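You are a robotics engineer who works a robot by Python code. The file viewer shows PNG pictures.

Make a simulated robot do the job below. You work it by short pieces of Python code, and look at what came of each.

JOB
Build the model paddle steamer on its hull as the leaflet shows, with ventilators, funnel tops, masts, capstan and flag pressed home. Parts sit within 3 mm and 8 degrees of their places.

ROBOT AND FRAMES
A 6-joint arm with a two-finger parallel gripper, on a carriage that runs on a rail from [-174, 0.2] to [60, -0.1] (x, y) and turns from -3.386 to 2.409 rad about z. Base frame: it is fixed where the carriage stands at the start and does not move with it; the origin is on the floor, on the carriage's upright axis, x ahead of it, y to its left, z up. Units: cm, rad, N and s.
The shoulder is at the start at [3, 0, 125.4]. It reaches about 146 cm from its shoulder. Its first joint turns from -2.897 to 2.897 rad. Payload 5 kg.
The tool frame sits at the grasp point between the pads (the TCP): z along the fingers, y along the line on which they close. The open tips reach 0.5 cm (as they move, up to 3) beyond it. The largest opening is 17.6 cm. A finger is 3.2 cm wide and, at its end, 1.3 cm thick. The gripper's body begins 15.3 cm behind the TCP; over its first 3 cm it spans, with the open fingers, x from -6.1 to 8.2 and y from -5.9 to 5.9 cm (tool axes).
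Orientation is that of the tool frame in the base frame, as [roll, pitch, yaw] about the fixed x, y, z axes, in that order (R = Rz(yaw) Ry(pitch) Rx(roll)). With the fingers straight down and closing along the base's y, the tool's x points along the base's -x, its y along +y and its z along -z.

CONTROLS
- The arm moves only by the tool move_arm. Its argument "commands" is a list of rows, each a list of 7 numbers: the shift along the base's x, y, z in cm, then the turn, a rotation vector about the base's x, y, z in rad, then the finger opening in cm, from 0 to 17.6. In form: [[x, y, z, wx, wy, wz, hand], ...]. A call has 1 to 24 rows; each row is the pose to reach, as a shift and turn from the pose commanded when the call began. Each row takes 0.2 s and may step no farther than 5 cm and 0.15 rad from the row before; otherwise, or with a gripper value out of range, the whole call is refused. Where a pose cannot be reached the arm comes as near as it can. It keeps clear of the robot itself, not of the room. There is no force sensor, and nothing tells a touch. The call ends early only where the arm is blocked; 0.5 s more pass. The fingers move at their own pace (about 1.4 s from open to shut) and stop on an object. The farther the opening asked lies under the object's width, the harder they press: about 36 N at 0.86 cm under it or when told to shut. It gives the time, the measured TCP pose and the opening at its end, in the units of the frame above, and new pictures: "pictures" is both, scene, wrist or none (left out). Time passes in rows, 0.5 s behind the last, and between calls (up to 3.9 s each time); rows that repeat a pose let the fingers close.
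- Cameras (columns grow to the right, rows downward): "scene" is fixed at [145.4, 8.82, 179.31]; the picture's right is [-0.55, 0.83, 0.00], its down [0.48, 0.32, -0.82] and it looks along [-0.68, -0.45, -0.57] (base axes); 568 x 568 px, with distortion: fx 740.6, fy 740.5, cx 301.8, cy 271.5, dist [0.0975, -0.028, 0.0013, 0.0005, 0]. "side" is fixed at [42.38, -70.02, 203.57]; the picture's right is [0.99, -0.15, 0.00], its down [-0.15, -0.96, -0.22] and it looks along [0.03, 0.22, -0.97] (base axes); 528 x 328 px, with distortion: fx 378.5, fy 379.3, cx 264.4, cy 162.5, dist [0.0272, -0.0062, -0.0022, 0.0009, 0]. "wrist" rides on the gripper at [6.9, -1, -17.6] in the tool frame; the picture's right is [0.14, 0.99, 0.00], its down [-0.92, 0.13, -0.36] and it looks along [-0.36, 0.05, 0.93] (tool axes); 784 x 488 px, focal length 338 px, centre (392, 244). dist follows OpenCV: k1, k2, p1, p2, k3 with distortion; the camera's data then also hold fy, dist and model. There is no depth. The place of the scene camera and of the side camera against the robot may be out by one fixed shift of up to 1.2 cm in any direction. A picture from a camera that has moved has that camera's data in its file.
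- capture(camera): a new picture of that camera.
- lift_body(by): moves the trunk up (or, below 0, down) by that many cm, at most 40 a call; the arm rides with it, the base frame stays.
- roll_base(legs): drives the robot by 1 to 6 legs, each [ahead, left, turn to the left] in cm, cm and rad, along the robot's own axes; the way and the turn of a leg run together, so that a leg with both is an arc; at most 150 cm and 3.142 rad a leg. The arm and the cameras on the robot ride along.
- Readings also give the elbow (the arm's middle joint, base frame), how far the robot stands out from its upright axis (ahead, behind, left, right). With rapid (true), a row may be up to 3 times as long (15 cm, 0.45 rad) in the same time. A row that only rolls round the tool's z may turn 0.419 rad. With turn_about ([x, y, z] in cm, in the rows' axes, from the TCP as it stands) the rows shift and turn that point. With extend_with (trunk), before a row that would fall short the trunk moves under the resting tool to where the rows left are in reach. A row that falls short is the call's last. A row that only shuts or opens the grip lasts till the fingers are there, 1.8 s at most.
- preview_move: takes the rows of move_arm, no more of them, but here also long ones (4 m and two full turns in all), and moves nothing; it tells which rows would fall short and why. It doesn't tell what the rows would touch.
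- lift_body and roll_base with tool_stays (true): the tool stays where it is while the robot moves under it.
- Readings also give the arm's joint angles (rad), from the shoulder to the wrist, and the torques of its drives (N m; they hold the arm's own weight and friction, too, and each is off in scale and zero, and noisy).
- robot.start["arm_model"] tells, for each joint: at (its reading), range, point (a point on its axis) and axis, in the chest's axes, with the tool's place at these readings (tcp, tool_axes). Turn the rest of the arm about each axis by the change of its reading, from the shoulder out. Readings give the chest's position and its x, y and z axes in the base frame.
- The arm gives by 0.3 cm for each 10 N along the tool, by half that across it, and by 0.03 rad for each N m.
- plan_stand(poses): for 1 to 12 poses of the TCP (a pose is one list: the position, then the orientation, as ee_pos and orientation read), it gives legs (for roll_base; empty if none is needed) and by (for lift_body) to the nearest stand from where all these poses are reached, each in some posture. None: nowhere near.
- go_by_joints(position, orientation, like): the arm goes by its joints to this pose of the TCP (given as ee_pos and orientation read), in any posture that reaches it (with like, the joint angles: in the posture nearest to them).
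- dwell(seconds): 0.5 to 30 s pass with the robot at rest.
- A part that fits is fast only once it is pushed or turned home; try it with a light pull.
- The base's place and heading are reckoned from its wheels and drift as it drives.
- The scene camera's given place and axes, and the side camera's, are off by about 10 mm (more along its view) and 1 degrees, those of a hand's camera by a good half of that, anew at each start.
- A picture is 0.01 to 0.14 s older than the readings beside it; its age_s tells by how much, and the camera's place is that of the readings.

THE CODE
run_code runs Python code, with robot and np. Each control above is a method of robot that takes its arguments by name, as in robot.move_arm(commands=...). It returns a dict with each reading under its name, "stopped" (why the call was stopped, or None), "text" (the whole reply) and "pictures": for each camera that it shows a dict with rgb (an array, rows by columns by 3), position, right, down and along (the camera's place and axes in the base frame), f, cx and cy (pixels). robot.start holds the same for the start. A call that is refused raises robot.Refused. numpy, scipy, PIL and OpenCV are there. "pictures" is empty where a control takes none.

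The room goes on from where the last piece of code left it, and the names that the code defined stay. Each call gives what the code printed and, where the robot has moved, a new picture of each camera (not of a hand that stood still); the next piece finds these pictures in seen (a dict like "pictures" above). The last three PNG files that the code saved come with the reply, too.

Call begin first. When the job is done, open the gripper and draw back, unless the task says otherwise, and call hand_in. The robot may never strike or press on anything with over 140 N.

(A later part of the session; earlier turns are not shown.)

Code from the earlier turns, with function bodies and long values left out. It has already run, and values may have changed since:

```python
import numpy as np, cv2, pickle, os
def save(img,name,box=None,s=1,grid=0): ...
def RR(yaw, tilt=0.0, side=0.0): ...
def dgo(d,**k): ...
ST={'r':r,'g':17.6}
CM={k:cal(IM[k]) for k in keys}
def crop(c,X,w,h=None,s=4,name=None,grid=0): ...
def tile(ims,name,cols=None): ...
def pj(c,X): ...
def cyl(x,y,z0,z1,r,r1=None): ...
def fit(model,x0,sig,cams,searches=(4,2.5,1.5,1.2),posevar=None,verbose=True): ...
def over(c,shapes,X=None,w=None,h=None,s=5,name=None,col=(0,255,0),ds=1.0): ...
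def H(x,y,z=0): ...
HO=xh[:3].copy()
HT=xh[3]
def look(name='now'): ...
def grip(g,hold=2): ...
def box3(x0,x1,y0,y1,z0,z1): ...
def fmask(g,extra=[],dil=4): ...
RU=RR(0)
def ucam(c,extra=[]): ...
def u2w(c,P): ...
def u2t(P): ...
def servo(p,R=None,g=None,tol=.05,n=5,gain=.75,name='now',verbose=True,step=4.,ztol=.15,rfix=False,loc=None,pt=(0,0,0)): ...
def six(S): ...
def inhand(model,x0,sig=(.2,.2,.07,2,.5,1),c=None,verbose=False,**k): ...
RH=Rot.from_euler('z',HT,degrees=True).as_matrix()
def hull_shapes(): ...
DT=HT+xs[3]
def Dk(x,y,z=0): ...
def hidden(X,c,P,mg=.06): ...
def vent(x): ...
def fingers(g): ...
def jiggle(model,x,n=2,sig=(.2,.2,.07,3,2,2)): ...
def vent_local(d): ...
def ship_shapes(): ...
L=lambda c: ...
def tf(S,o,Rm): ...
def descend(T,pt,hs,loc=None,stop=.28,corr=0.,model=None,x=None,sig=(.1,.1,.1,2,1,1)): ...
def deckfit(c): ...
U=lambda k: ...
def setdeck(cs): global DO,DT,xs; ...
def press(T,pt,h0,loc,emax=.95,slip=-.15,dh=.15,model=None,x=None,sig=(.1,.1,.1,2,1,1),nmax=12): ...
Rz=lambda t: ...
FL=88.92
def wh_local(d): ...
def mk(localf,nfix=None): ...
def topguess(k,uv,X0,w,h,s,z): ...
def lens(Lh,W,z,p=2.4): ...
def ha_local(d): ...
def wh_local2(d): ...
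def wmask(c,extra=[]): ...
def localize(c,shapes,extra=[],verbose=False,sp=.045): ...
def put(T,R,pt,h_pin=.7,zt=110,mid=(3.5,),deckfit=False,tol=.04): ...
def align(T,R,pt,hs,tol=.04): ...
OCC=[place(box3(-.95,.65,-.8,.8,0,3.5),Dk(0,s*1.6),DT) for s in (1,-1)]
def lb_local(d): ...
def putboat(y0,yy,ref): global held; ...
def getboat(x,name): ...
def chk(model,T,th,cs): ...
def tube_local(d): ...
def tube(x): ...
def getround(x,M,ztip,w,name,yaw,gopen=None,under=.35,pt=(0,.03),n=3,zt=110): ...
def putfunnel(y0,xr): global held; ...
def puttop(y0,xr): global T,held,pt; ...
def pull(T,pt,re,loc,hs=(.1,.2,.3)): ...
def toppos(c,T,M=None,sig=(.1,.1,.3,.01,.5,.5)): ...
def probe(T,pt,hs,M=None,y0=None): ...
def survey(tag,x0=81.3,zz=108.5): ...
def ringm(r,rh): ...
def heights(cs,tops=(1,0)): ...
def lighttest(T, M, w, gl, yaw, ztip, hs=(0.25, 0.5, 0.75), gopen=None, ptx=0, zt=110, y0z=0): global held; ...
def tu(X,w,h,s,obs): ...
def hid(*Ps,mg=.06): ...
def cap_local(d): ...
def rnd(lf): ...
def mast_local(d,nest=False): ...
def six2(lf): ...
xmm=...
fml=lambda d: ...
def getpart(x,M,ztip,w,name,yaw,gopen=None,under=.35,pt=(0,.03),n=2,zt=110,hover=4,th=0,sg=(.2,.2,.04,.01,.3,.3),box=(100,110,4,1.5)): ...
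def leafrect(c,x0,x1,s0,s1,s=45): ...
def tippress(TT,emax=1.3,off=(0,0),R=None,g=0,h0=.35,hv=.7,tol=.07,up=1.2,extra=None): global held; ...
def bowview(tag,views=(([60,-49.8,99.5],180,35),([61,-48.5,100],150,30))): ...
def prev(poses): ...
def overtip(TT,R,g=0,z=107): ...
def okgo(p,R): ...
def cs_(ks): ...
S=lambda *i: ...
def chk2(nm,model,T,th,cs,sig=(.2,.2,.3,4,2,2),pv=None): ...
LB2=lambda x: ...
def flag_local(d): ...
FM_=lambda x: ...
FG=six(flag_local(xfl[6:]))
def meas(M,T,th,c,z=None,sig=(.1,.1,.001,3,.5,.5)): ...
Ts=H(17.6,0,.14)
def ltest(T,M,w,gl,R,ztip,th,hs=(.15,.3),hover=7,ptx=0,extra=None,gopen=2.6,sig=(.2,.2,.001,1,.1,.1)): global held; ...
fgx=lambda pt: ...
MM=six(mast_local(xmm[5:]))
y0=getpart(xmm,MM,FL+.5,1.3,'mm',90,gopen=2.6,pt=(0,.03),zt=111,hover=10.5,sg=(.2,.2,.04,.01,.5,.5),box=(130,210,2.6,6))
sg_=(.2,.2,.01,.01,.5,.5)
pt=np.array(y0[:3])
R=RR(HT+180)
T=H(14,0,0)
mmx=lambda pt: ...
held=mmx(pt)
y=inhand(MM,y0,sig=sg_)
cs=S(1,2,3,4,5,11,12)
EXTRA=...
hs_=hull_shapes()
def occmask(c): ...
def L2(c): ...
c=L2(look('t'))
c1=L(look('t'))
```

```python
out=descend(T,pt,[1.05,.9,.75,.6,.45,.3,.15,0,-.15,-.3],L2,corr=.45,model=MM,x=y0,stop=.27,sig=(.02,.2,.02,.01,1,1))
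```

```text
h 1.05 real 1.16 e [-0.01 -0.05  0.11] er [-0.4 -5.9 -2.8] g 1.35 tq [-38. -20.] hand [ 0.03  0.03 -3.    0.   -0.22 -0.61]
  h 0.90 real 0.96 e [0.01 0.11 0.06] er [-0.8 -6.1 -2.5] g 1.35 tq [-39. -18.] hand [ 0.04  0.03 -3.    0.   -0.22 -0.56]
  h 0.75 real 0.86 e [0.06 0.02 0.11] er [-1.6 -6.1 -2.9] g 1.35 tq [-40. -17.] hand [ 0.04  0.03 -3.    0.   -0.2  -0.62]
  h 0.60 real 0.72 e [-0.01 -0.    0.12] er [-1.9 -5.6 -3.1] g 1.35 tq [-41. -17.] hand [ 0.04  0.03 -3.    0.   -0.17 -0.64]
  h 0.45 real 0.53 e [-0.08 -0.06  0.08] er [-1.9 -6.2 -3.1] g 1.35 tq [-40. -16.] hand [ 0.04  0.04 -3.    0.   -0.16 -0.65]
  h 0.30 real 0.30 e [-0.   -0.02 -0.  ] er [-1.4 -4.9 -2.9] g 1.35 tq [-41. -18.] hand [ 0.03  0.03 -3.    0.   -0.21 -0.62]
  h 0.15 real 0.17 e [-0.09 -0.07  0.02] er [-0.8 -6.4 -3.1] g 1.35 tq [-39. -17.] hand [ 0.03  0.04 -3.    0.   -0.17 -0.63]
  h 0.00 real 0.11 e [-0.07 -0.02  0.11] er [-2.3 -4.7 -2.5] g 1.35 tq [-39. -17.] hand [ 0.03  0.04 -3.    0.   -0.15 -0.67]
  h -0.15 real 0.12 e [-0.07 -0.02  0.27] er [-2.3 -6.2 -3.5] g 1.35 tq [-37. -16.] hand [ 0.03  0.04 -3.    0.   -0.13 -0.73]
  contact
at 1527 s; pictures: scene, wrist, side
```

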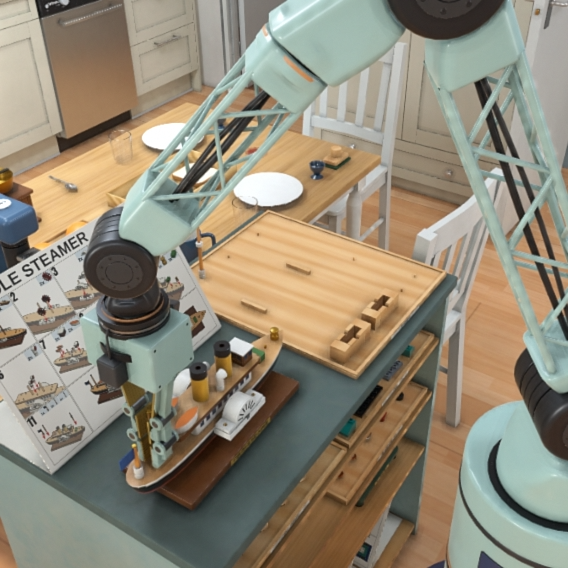

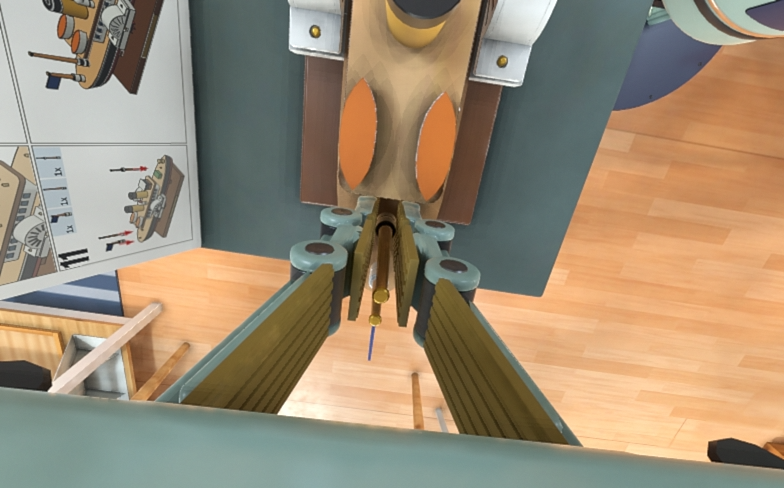

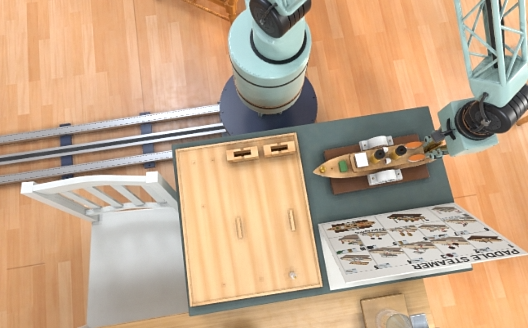

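```python
L0=L;L=L2
o=probe(T,pt,[-.3,-.42,-.15],MM,y0)
grip(2.6)
Tm=H(14,0,.14)
c=L(look('rel'));x=meas(MM,Tm,0,c,sig=(.1,.1,.001,.01,.3,.3))
ptl,out=ltest(Tm,MM,1.3,1.24,RR(HT+180),.5,0,extra=mmx,hover=1.5,sig=(.2,.2,.001,.01,.1,.1))
tile([crop(c,Tm+[0,0,5],60,140,5) for c in out],'a.png')
```

```text
h -0.30 real 0.107 e [-0.07 -0.03  0.41] tq [-34.92 -14.41] g 1.35 [-0.053  0.031]
  h -0.42 real -0.005 e [-0.04 -0.02  0.41] tq [-37.58 -15.27] g 1.35 [-0.018  0.034]
  h -0.15 real -0.013 e [-0.04 -0.02  0.14] tq [-40.56 -17.42] g 1.35 [-0.011  0.035]
 grip 2.6 -> 2.66
  off [-0.038  0.008  0.   ] ang [ 0.   -0.02  0.19]
 servo 2 z 94.69 e [-0.02  0.    0.03] er [-4.9 -3.7 -1.3] off [ 0.05 -0.04  0.11] gap 2.66
 grip 1.24 -> 1.32
  h 0.00 real 0.019 e [-0.02 -0.    0.02] tq -39.95 g 1.32 x in hand [-0.018  0.063] part [-0.001  0.004 -0.023]
  h 0.15 real 0.067 e [-0.03 -0.   -0.08] tq -40.55 g 1.32 x in hand [0.027 0.059] part [-0.001  0.    -0.025]
  h 0.30 real 0.396 e [-0.11 -0.05  0.1 ] tq -40.17 g 1.32 x in hand [0.051 0.032] part [-0.001 -0.015 -0.039]
at 1539 s; pictures: scene, wrist, side, a.png
```

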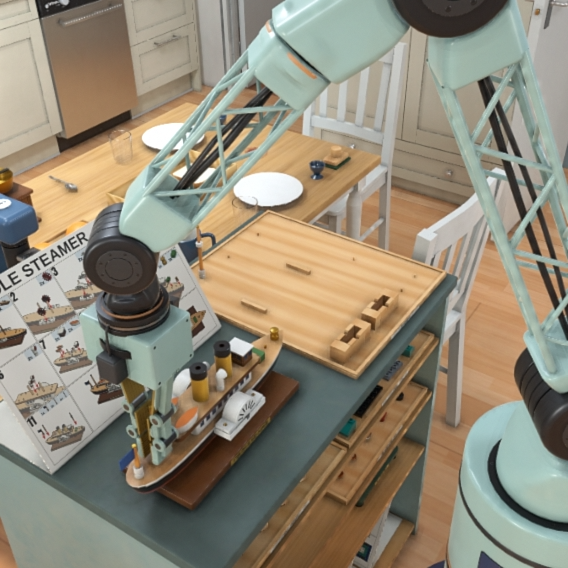

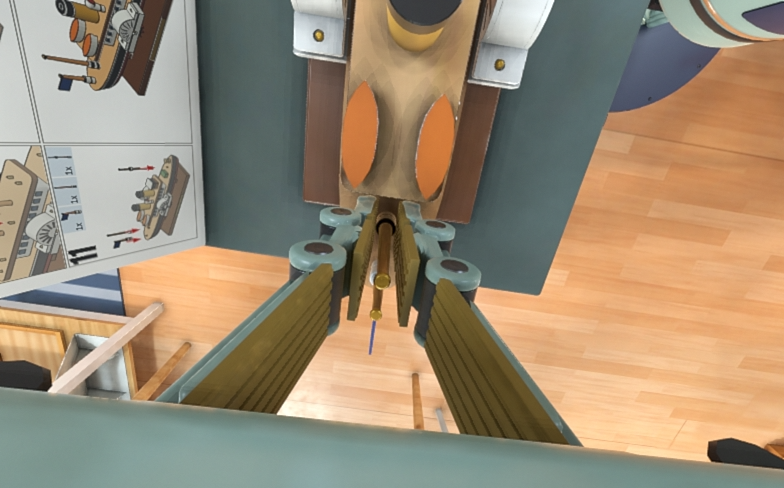

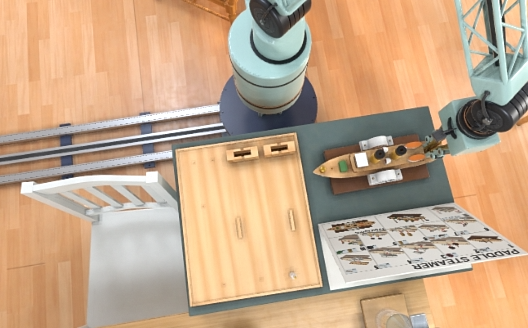

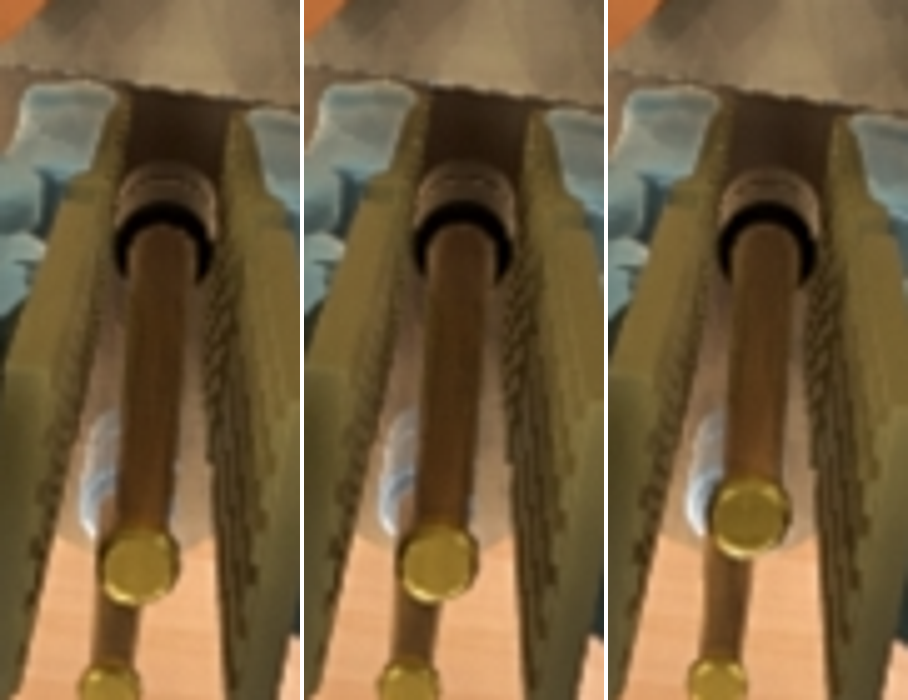

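```python
o=probe(Tm,ptl,[.2],MM,[*ptl,0,0,0])
grip(2.6,hold=4)
c=L(look('rel'));x=meas(MM,Tm,0,c,sig=(.1,.1,.001,.01,.3,.3))
tile([over(c,MM([*Tm,0,0,0]),Tm+[0,0,5],70,140,5),crop(c,Tm+[0,0,5],70,140,5)],'a.png')
```

```text
h 0.20 real 0.246 e [-0.11 -0.05  0.05] tq [-40.09 -16.44] g 1.32 [0.054 0.038]
 grip 2.6 -> 2.61
  off [-0.055 -0.007  0.   ] ang [0.   0.05 0.22]
at 1541 s; pictures: scene, wrist, side, a.png
```

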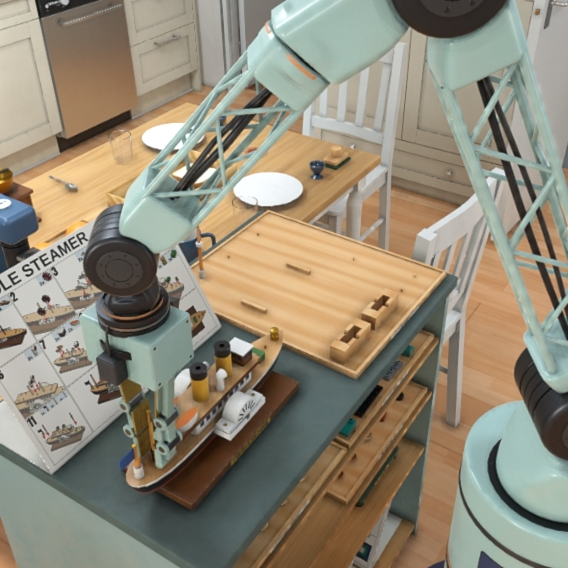

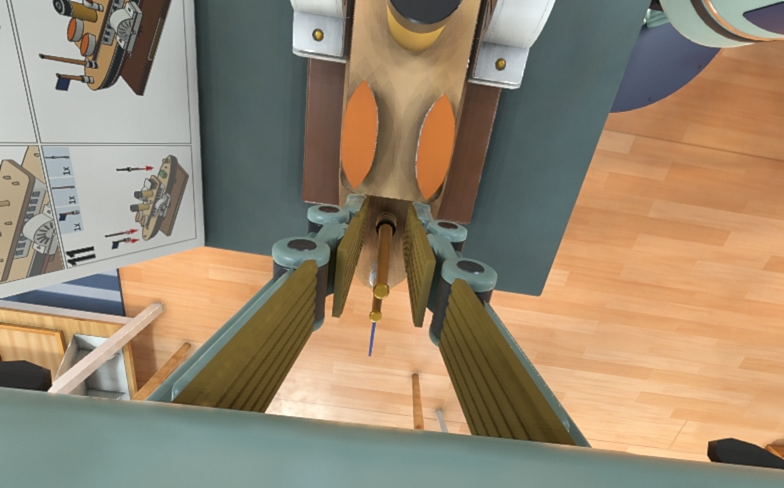

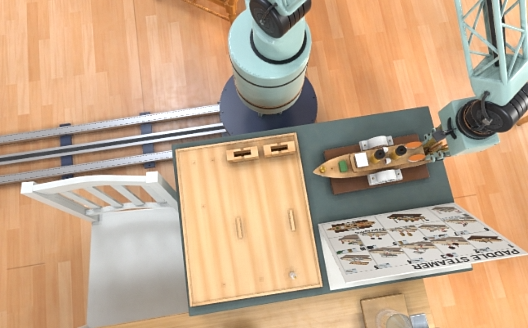

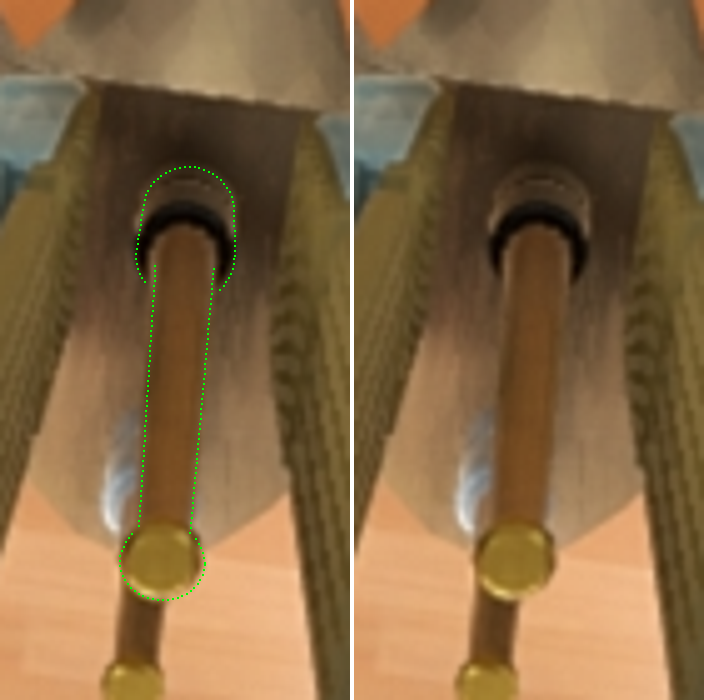

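```python
def trunk(by):
    r=robot.lift_body(by=by);ST['r']=r;ST['p']=ST['p']+[0,0,by]
    if r['stopped']: print('STOPPED',r['text'])
    return r
def partz(M,T,th,c,sig=(.005,.1,.3,2,.1,.1)):
    cm=dict(c);cm['mask']=fmask(c['gap'],[],1);return fit(M,[*T,th,0,0],sig,[cm],verbose=False,searches=(5,3,1.5,1.2))
def ttest(T,M,gl,pt,th,steps=(.15,.15),tol=.03,gopen=2.6,thw=0):
    servo(T,loc=L,pt=pt,step=.3,tol=tol,n=10,gain=.5)
    grip(gl);out=[];y=[*pt,th,0,0];tot=0
    for s in (0,)+tuple(steps):
        if s: trunk(s);tot+=s;ST['r']=robot.dwell(seconds=.5)
        c=L(look());e=u2w(c,pt)-T;y=fit(M,y,(.2,.2,.001,1,1,1),[ucam(c)],verbose=False);x=partz(M,T,thw,c)
        print('  up %.2f'%tot,'chest',ST['r']['chest position'][2],'real',np.round(e,3),'tq',ST['r']['joint torques'][1],'g',c['gap'],'hand',np.round(y[[0,1,4,5]],2),'part',np.round(x[:3]-T,3));out.append(c)
    return out,tot
held=mmx(ptl)
out,tot=ttest(Tm,MM,1.24,ptl,0)
tile([crop(c,Tm+[0,0,5],60,140,5) for c in out],'a.png')
```

```text
servo 1 z 94.69 e [-0.01  0.01  0.02] er [-5.1 -3.9 -1.1] off [ 0.1  -0.02  0.11] gap 2.61
 grip 1.24 -> 1.32
  up 0.00 chest 103.67 real [-0.021  0.004  0.005] tq -39.96 g 1.32 hand [ 0.07  0.02 -0.28 -0.67] part [-0.001  0.016 -0.016]
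  up 0.15 chest 103.67 real [-0.023  0.001  0.095] tq -39.0 g 1.32 hand [ 0.07  0.03 -0.28 -0.68] part [-0.001  0.015  0.077]
  up 0.30 chest 103.67 real [-0.027  0.007  0.291] tq -39.83 g 1.32 hand [ 0.08  0.03 -0.28 -0.68] part [-0.001  0.015  0.272]
at 1546 s; pictures: scene, wrist, side, a.png
```

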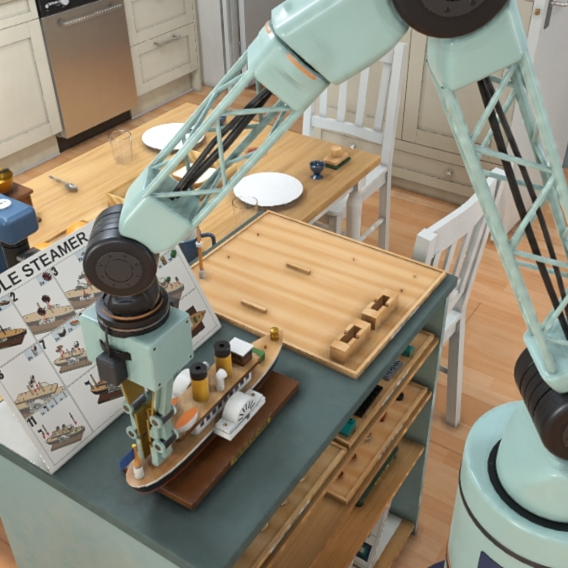

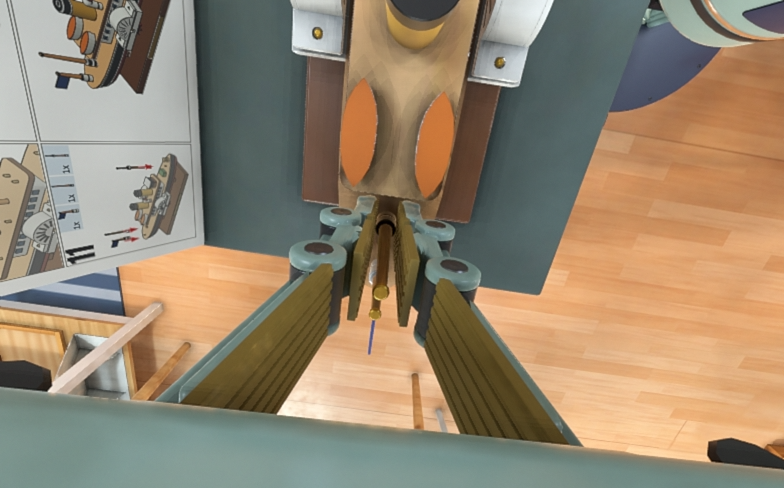

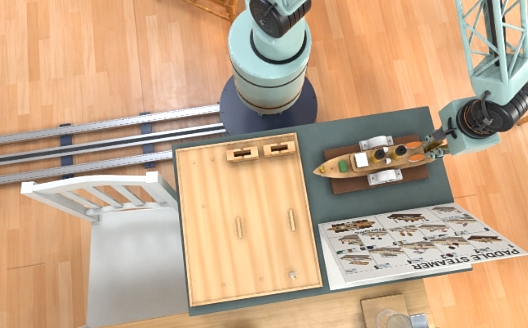

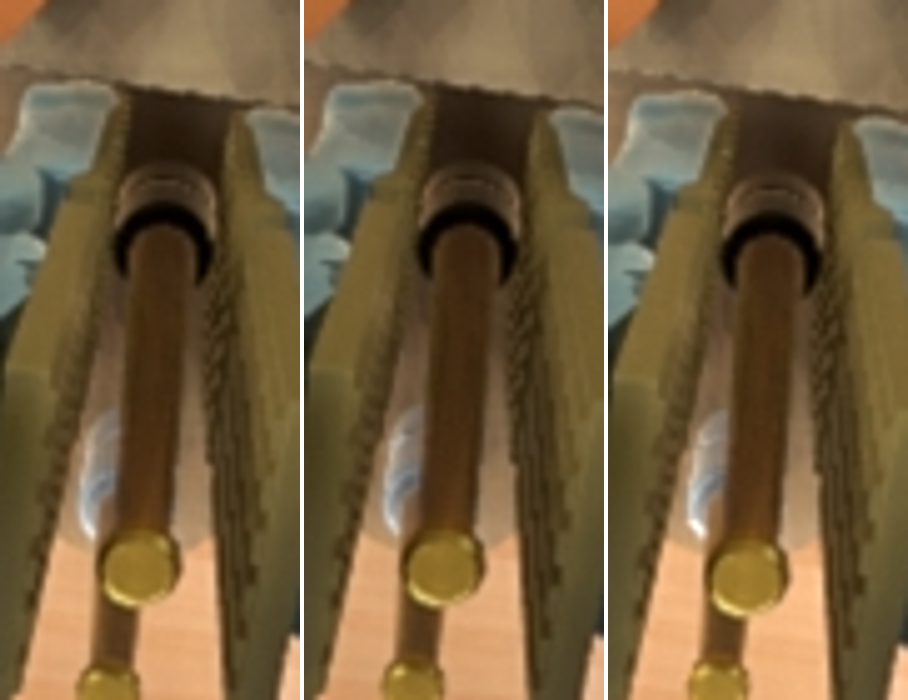

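```python
print(ST['r']['text'][:700])
grip(.85)
c=L(look());print(np.round(u2w(c,ptl)-Tm,3));y=inhand(MM,[*ptl,0,0,0],sig=(.2,.2,.001,.01,1,1),c=c)
c=servo(Tm+[0,0,.3],loc=L,pt=ptl,step=.3,tol=.03,n=6,gain=.5)
```

```text
t: 1545.8
ee_pos: [95.38, -49.03, 98.17]
orientation: [-3.136, 0.003, -3.12]
finger_gap: 1.32
joint angles: [0.941, 0.34, 0.0, 2.068, 0.0, 0.728, -0.953]
joint torques: [2.72, -39.83, -0.54, -16.54, 0.4, 0.32, -0.53]
elbow: [74.15, -20.64, 163.28]
trunk travel left (down, up): [-0.6, 34.4]
robot x, y, heading: [55.76, -0.07, 0.016]
stands out: [45.8, 253.2, 33.9, 56.4]
chest position: [56.13, -0.12, 103.67]
chest axes: [[1.0, 0.0095, 0.0], [-0.0095, 1.0, 0.0], [0.0, 0.0, 1.0]]
 grip 0.85 -> 1.29
[-0.024  0.004  0.29 ]
  inhand [ 0.071  0.029 -3.169  0.    -0.262 -0.671] gap 1.29
 servo 0 z 94.99 e [-0.02  0.   -0.01] er [-5.  -2.6 -1.1] off [ 0.1  -0.02  0.11] gap 1.29
at 1547 s; pictures: scene, wrist, side
```

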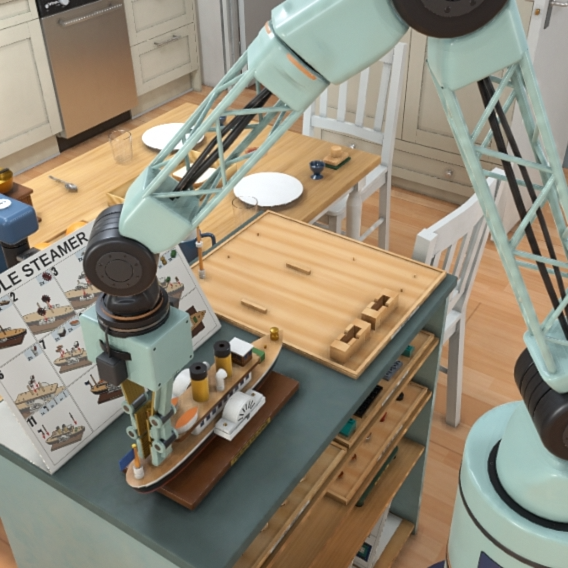

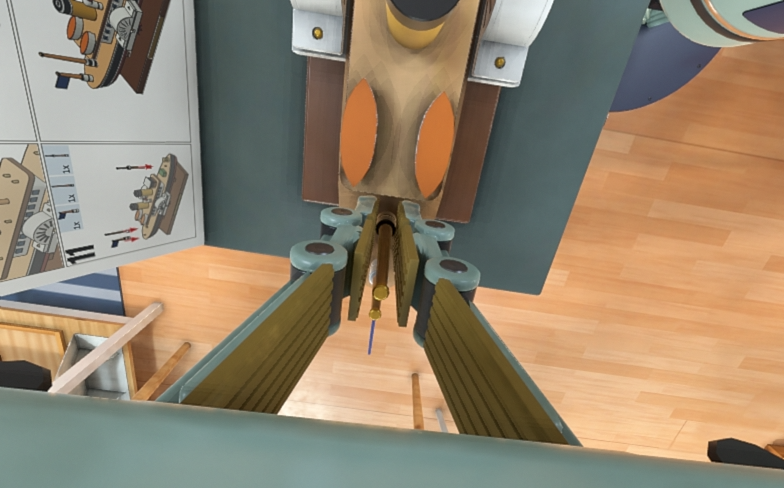

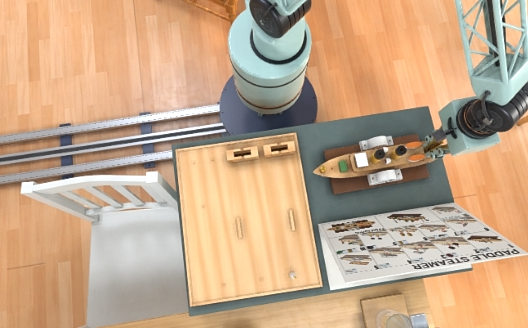

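```python
def tstep(s,T,pt,M,th=0,thw=0):
    trunk(s);ST['r']=robot.dwell(seconds=.5);c=L(look());e=u2w(c,pt)-T;y=fit(M,[*pt,th,0,0],(.2,.2,.001,1,1,1),[ucam(c)],verbose=False);x=partz(M,T,thw,c)
    print('  by %.2f'%s,'left',ST['r']['trunk travel left (down, up)'][0],'real',np.round(e,3),'tq',np.array(ST['r']['joint torques'])[[1,3]],'g',c['gap'],'hand',np.round(y[[0,1,4,5]],2),'part',np.round(x[:3]-T,3));return c
c=servo(Tm+[0,0,.08],loc=L,pt=ptl,step=.3,tol=.03,ztol=.07,n=8,gain=.5,verbose=2)
if np.abs(c['e'][:2]).max()<.04:
    for s in (-.15,-.2,-.2): tstep(s,Tm,ptl,MM)
```

```text
servo 0 z 94.77 e [-0.06  0.06 -0.  ] er [-5.7 -3.2 -1. ] off [ 0.1  -0.02  0.11] gap 1.29
 servo 1 z 94.77 e [-0.06  0.05  0.01] er [-5.3 -2.8 -1.1] off [ 0.13 -0.04  0.11] gap 1.29
 servo 2 z 94.77 e [-0.01 -0.03  0.  ] er [-5.  -3.2 -1.6] off [ 0.16 -0.07  0.11] gap 1.29
 servo 3 z 94.77 e [-0.   -0.04  0.  ] er [-5.2 -3.3 -1.5] off [ 0.16 -0.05  0.11] gap 1.29
 servo 4 z 94.77 e [-0.   -0.04  0.  ] er [-5.1 -3.3 -1.6] off [ 0.16 -0.03  0.11] gap 1.29
 servo 5 z 94.77 e [0.05 0.02 0.11] er [-5.2 -2.2 -1.2] off [ 0.16 -0.02  0.11] gap 1.29
 servo 6 z 94.77 e [ 0.04  0.01 -0.04] er [-4.8 -3.2 -1.4] off [ 0.14 -0.02  0.06] gap 1.29
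 servo 7 z 94.77 e [-0.05 -0.05 -0.04] er [-4.4 -3.8 -1.5] off [ 0.12 -0.02  0.06] gap 1.29
at 1553 s; pictures: scene, wrist, side
```

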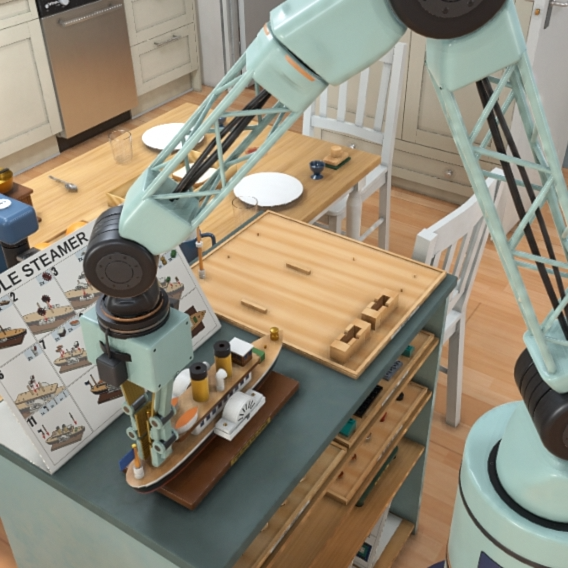

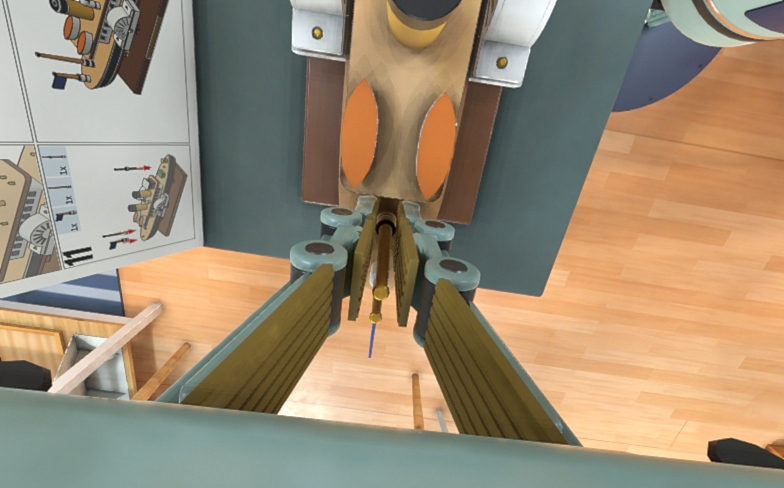

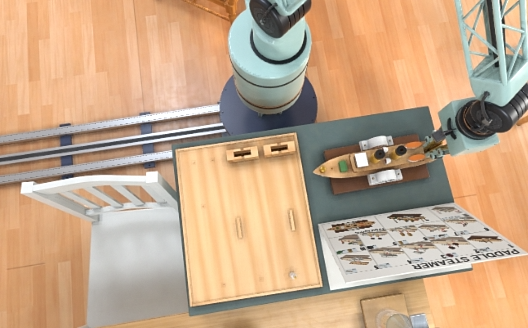

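```python
def centre(T,pt,h,tol=.025,n=14,hs=(0,.07,-.05,.12)):
    for i in range(n):
        hh=h+hs[(i//3)%len(hs)]
        c=servo(T+[0,0,hh],loc=L,pt=pt,step=.3,n=1,verbose=False);e=c['e'];print('   c %.2f'%(hh+e[2]),np.round(e[:2],3),end=';')
        if np.abs(e[:2]).max()<tol: break
        ST['dp']=ST['dp']-.5*np.r_[e[:2]*(np.abs(e[:2])>tol*.7),0]
    print();return c,hh+e[2]
trunk(.3)
c,hr=centre(Tm,ptl,.2)
if np.abs(c['e'][:2]).max()<.03:
    left=-ST['r']['trunk travel left (down, up)'][0];tot=min(left-.05,hr+.5)
    for s in (-hr-.1,-(tot-hr-.1)/2,-(tot-hr-.1)/2): tstep(s,Tm,ptl,MM)
```

```text
c 0.11 [-0.022 -0.059];   c 0.11 [-0.065  0.029];   c 0.10 [0.    0.067];   c 0.20 [-0.004  0.062];   c 0.20 [0.001 0.056];   c 0.30 [-0.045 -0.057];   c 0.20 [-0.036 -0.055];   c 0.11 [-0.032 -0.065];   c 0.21 [0.042 0.002];   c 0.31 [-0.044 -0.049];   c 0.29 [-0.022  0.013];
  by -0.39 left -0.5 real [-0.019 -0.01  -0.045] tq [-38.54 -16.08] g 1.29 hand [ 0.07  0.03 -0.21 -0.83] part [-0.001  0.008 -0.008]
  by -0.20 left -0.3 real [-0.018 -0.012 -0.054] tq [-35.46 -13.54] g 1.32 hand [ 0.07  0.03 -0.15 -0.82] part [-0.001  0.013 -0.016]
  by -0.20 left -0.1 real [-0.013 -0.017 -0.145] tq [-35.35 -13.81] g 1.34 hand [ 0.04  0.03 -0.21 -1.05] part [-0.001 -0.011 -0.02 ]
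at 1565 s; pictures: scene, wrist, side
```

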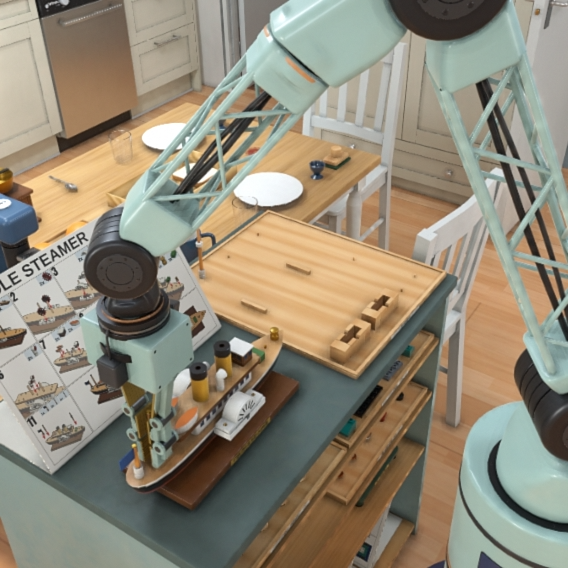

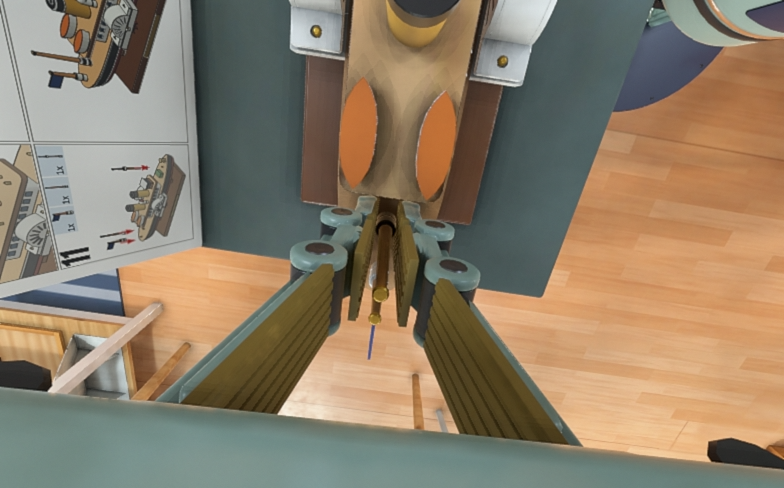

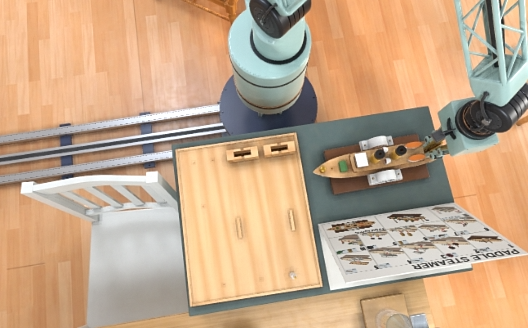

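```python
tstep(.25,Tm,ptl,MM)
grip(2.4);c=L(look('rel'));x=meas(MM,Tm,0,c,sig=(.1,.1,.001,.01,.3,.3));print(np.round(u2w(c,ptl)-Tm,3))
tstep(.1,Tm,ptl,MM)
grip(1.25)
out=[tstep(s,Tm,ptl,MM) for s in (.1,.1,.1)]
tile([crop(c,Tm+[0,0,5],60,140,5) for c in out],'a.png')
```

```text
by 0.25 left -0.4 real [-0.013 -0.018 -0.133] tq [-38.58 -16.21] g 1.29 hand [ 0.05  0.03 -0.24 -1.07] part [-0.001 -0.014 -0.001]
 grip 2.4 -> 2.43
  off [-0.055 -0.001  0.   ] ang [0.   0.07 0.2 ]
[-0.011 -0.014 -0.229]
  by 0.10 left -0.5 real [-0.011 -0.015 -0.123] tq [-38.64 -17.59] g 2.43 hand [ 0.02  0.01 -0.34 -0.78] part [-0.001 -0.006 -0.034]
 grip 1.25 -> 1.32
  by 0.10 left -0.6 real [-0.06   0.05  -0.041] tq [-40.4  -15.96] g 1.32 hand [ 0.04  0.02 -0.05 -0.94] part [-0.001  0.101 -0.003]
  by 0.10 left -0.7 real [-0.042  0.012  0.035] tq [-38.94 -17.27] g 1.32 hand [ 0.04  0.03  0.11 -0.85] part [-0.001  0.062  0.116]
  by 0.10 left -0.8 real [-0.042  0.012  0.134] tq [-38.77 -16.34] g 1.32 hand [ 0.04  0.03  0.14 -0.87] part [-0.001  0.064  0.217]
at 1573 s; pictures: scene, wrist, side, a.png
```

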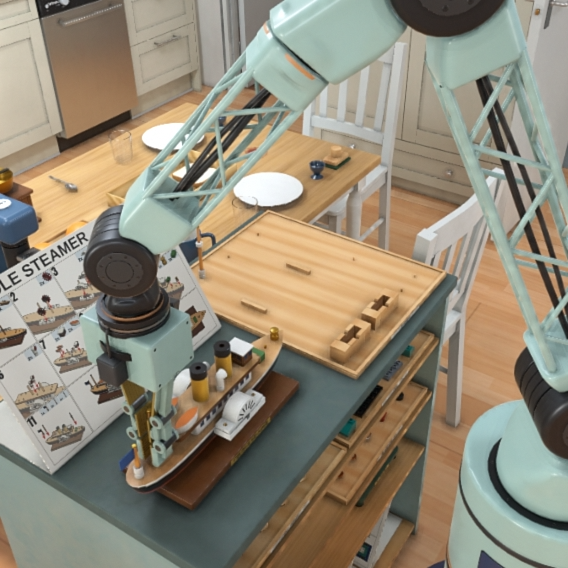

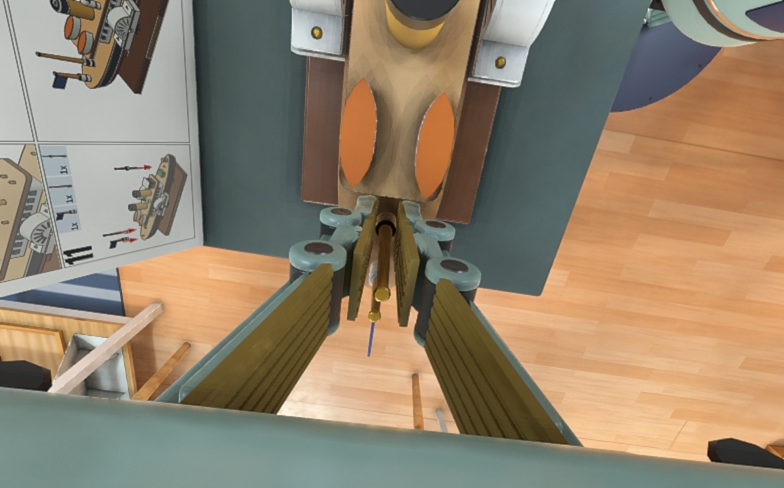

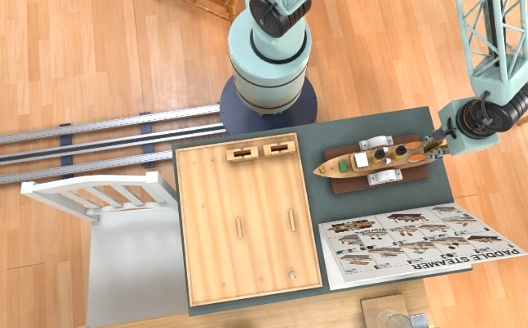

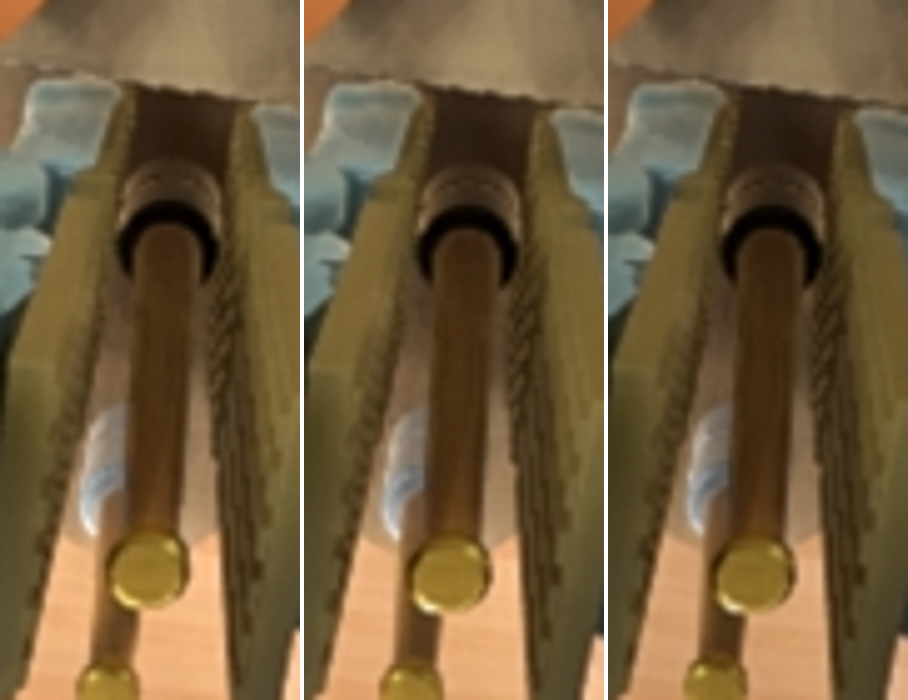

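```python
def presshome(T,pt,M,gl=.85,th=0,thw=0,F=.5):
    c=L(look());x=partz(M,T,thw,c);dz=(x[2]-T[2])-(u2w(c,pt)-T)[2]   # part height over the gripper's nominal
    print(' dz',round(dz,3))
    left=-ST['r']['trunk travel left (down, up)'][0]
    c,hr=centre(T,pt,.2-dz)
    if np.abs(c['e'][:2]).max()>.03: print('not centred');return None
    hr+=dz;tot=min(left-.05,hr+F)
    for s in (-hr-.1,-(tot-hr-.1)/2,-(tot-hr-.1)/2): tstep(s,T,pt,M,th,thw)
    tstep(.15,T,pt,M,th,thw)
    grip(2.4);c=L(look('rel'));x=meas(M,T,thw,c,sig=(.1,.1,.001,2 if th else .01,.3,.3));print(' arm',np.round(u2w(c,pt)-T,3))
    return c
grip(.85);trunk(.1)
c=presshome(Tm,ptl,MM)
```

```text
grip 0.85 -> 1.27
 dz 0.064
   c 0.14 [-0.038  0.005];   c 0.14 [-0.041  0.009];   c 0.03 [0.031 0.053];   c 0.13 [0.03  0.047];   c 0.12 [-0.06  -0.008];   c 0.13 [-0.056 -0.007];   c 0.02 [-0.005 -0.072];   c 0.02 [-0.005 -0.072];   c 0.02 [ 0.051 -0.022];   c 0.22 [0.039 0.06 ];   c 0.22 [0.035 0.049];   c 0.11 [0.031 0.045];   c 0.11 [0.029 0.046];   c 0.12 [-0.056 -0.01 ];
not centred
at 1584 s; pictures: scene, wrist, side
```

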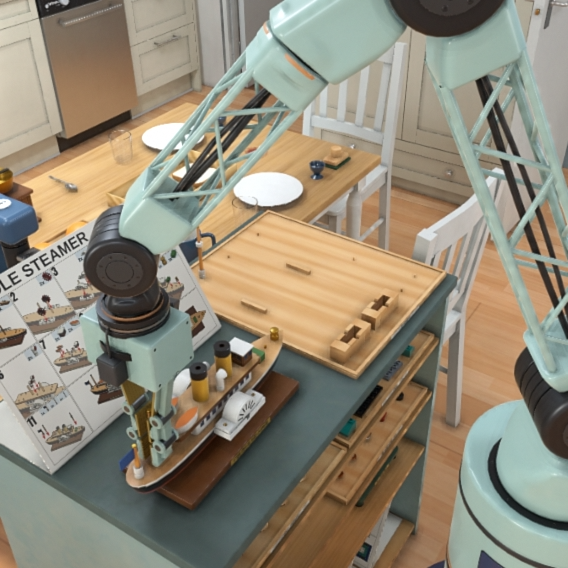

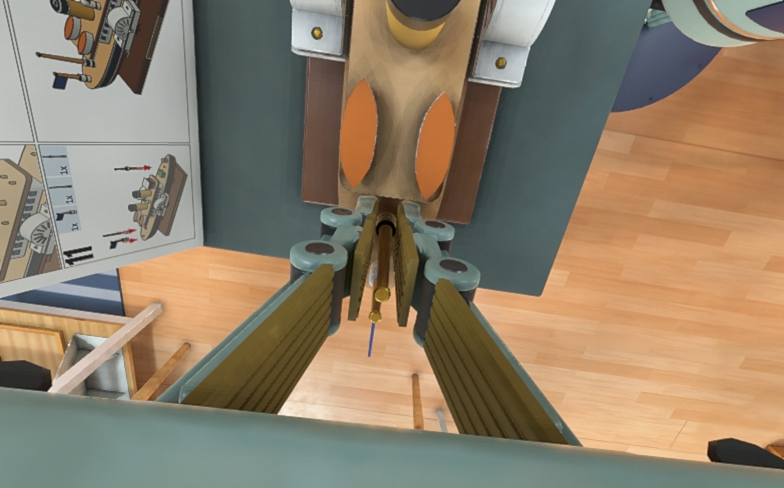

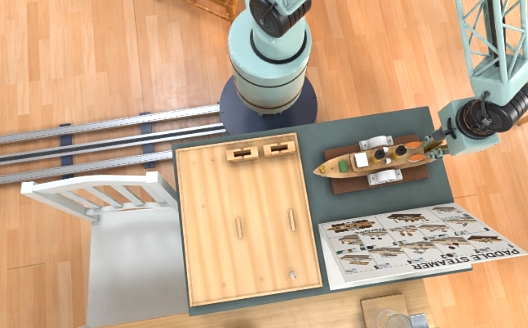

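```python
rng=np.random.default_rng(1)
def centre(T,pt,h,tol=.025,n=30):
    for i in range(n):
        hh=h+rng.uniform(-.03,.2);d=np.r_[rng.uniform(-.015,.015,2),0]
        c=servo(T+[0,0,hh]+d,loc=L,pt=pt,step=.3,n=1,verbose=False);e=c['e']=c['e']+d;print(' %.2f'%(hh+e[2]),np.round(e[:2],2),end=';')
        if np.abs(e[:2]).max()<tol: break
        ST['dp']=ST['dp']-.3*np.r_[e[:2],0]
    print();return c,hh+e[2]
trunk(.1)
c=presshome(Tm,ptl,MM)
```

```text
dz 0.072
 0.21 [-0.05 -0.01]; 0.21 [0.03 0.04]; 0.21 [ 0.01 -0.04]; 0.11 [ 0.02 -0.03]; 0.11 [ 0.02 -0.03]; 0.11 [ 0.02 -0.03]; 0.11 [-0.03  0.05]; 0.11 [-0.04  0.05]; 0.21 [-0.04  0.05]; 0.11 [ 0.02 -0.04]; 0.21 [ 0.02 -0.04]; 0.20 [ 0.02 -0.04]; 0.10 [ 0.02 -0.04]; 0.11 [0.03 0.06]; 0.21 [0.02 0.05]; 0.21 [0.02 0.05]; 0.21 [0.02 0.05]; 0.21 [0.02 0.05]; 0.08 [0.02 0.05]; 0.29 [-0.08 -0.01]; 0.17 [-0.01 -0.07]; 0.17 [-0.01 -0.07]; 0.08 [-0.01 -0.07]; 0.28 [-0.02 -0.06]; 0.18 [ 0.05 -0.01]; 0.07 [ 0.04 -0.01]; 0.27 [-0.01  0.06]; 0.06 [-0.04 -0.07]; 0.27 [-0.08  0.01]; 0.07 [ 0.05 -0.01];
not centred
at 1606 s; pictures: scene, wrist, side
```

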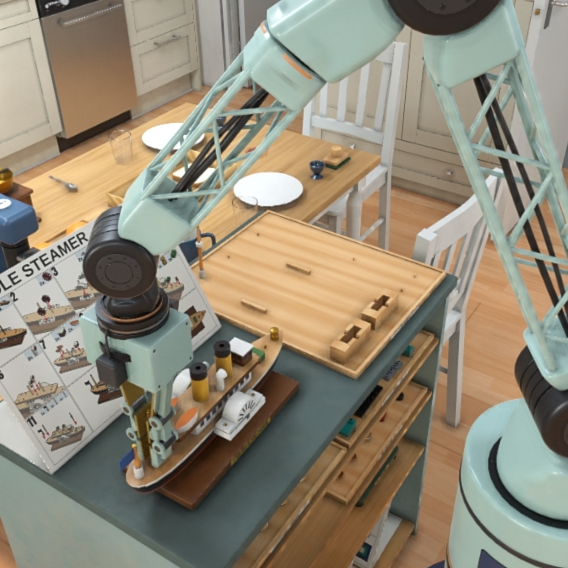

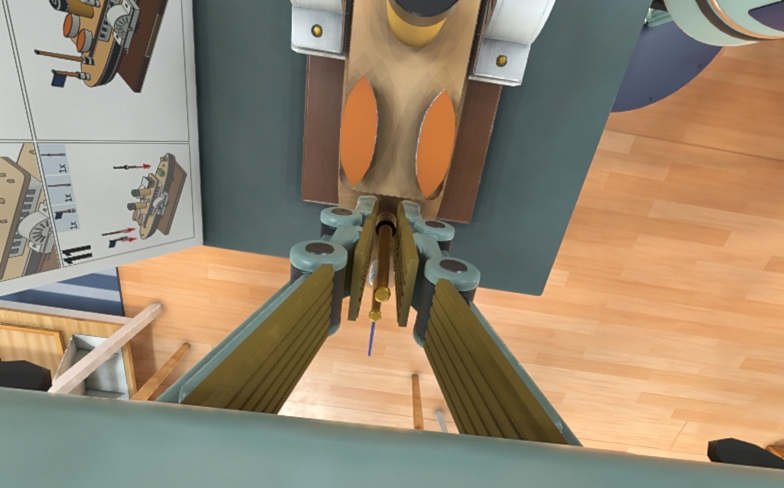

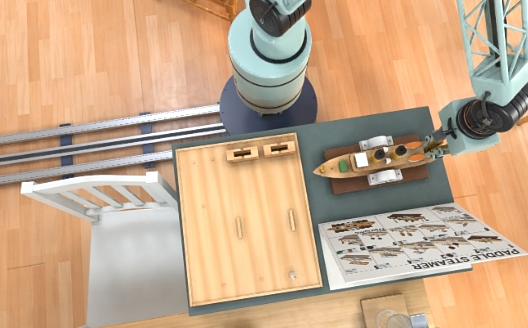

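```python
def presshere(T,pt,M,th=0,thw=0,F=.5):
    c=L(look());x=partz(M,T,thw,c);hr=x[2]-T[2]+.02;print(' part height',round(hr,3),'arm',np.round(u2w(c,pt)-T,3))
    left=-ST['r']['trunk travel left (down, up)'][0];tot=min(left-.05,hr+F)
    for s in (-hr-.1,-(tot-hr-.1)/2,-(tot-hr-.1)/2): tstep(s,T,pt,M,th,thw)
    tstep(.15,T,pt,M,th,thw)
    grip(2.4);c=L(look('rel'));x=meas(M,T,thw,c,sig=(.1,.1,.001,2 if th else .01,.3,.3));print(' arm',np.round(u2w(c,pt)-T,3))
    return c
c=presshere(Tm,ptl,MM,F=.55)
```

```text
part height 0.324 arm [ 0.05  -0.013  0.073]
  by -0.42 left -0.5 real [-0.004 -0.004 -0.16 ] tq [-37.47 -14.73] g 1.33 hand [ 0.03  0.03 -0.18 -1.05] part [-0.001  0.006  0.021]
  by -0.23 left -0.3 real [-0.005 -0.011 -0.234] tq [-35.07 -13.32] g 1.33 hand [ 0.02  0.02 -0.29 -1.19] part [-0.001  0.007 -0.001]
  by -0.23 left -0.1 real [-0.001 -0.007 -0.502] tq [-36.13 -15.48] g 1.33 hand [-0.05  0.05  0.03 -1.2 ] part [-0.001  0.023 -0.002]
  by 0.15 left -0.2 real [ 0.014 -0.012 -0.496] tq [-35.8  -14.79] g 1.33 hand [-0.04  0.04 -0.09 -1.31] part [-0.001  0.02   0.008]
 grip 2.4 -> 2.43
  off [-0.054  0.022  0.   ] ang [0.   0.05 0.29]
 arm [ 0.016 -0.008 -0.466]
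at 1611 s; pictures: scene, wrist, side
```

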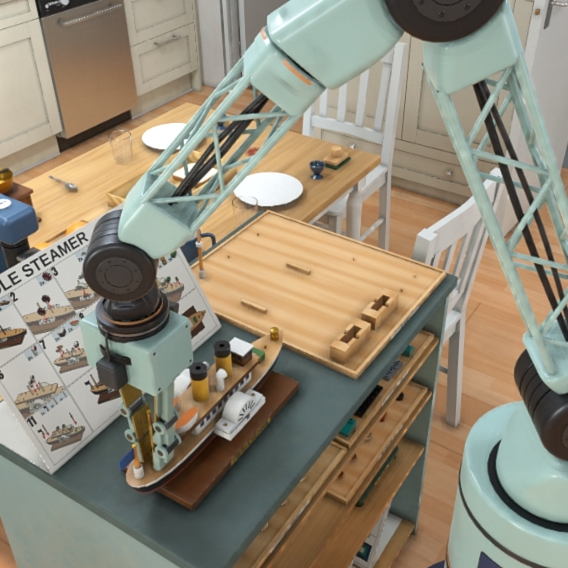

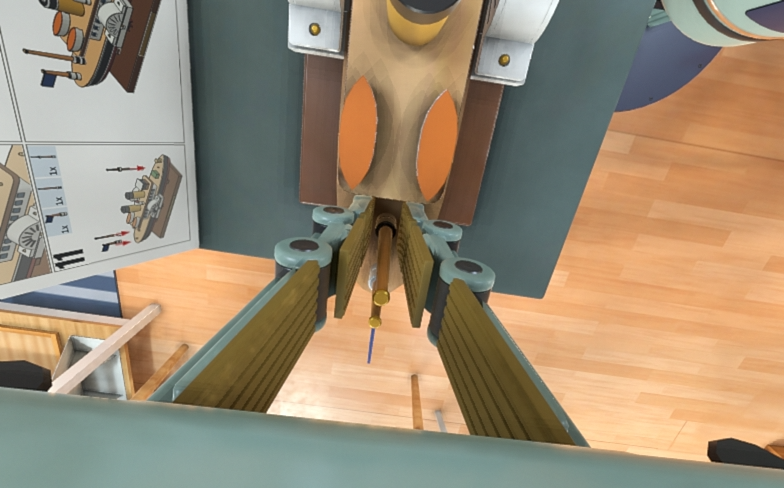

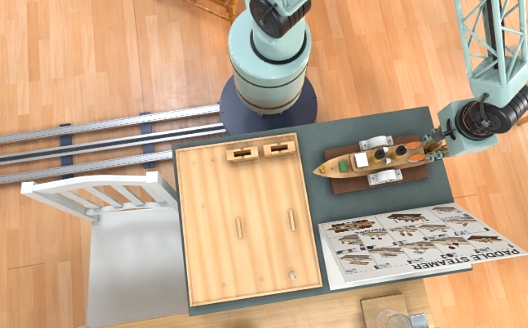

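```python
tstep(.55,Tm,ptl,MM)
def lpull(T,pt,M,gl=1.25,th=0,thw=0,steps=(.08,.08)):
    c=L(look());e=u2w(c,pt)-T
    if abs(e[1])>.025: print('off',e);return
    grip(gl);c=L(look());x=partz(M,T,thw,c);print('  gripped arm',np.round(u2w(c,pt)-T,3),'part',np.round(x[:3]-T,3))
    out=[c]+[tstep(s,T,pt,M,th,thw) for s in steps]
    tile([crop(c,T+[0,0,5],60,160,4) for c in out],'a.png')
lpull(Tm,ptl,MM)
```

```text
by 0.55 left -0.8 real [ 0.014 -0.014 -0.109] tq [-40.73 -16.02] g 2.43 hand [ 0.04  0.01 -0.08 -0.73] part [-0.001  0.004 -0.008]
 grip 1.25 -> 1.31
  gripped arm [ 0.005 -0.011 -0.101] part [-0.001 -0.001 -0.021]
  by 0.08 left -0.9 real [ 0.001 -0.006 -0.044] tq [-42.52 -17.9 ] g 1.31 hand [ 0.08  0.04 -0.07 -0.72] part [-0.001 -0.01  -0.019]
  by 0.08 left -0.9 real [-0.    -0.007  0.024] tq [-41.03 -17.29] g 1.31 hand [ 0.09  0.03 -0.11 -0.55] part [-0.001 -0.006 -0.033]
at 1615 s; pictures: scene, wrist, side, a.png
```

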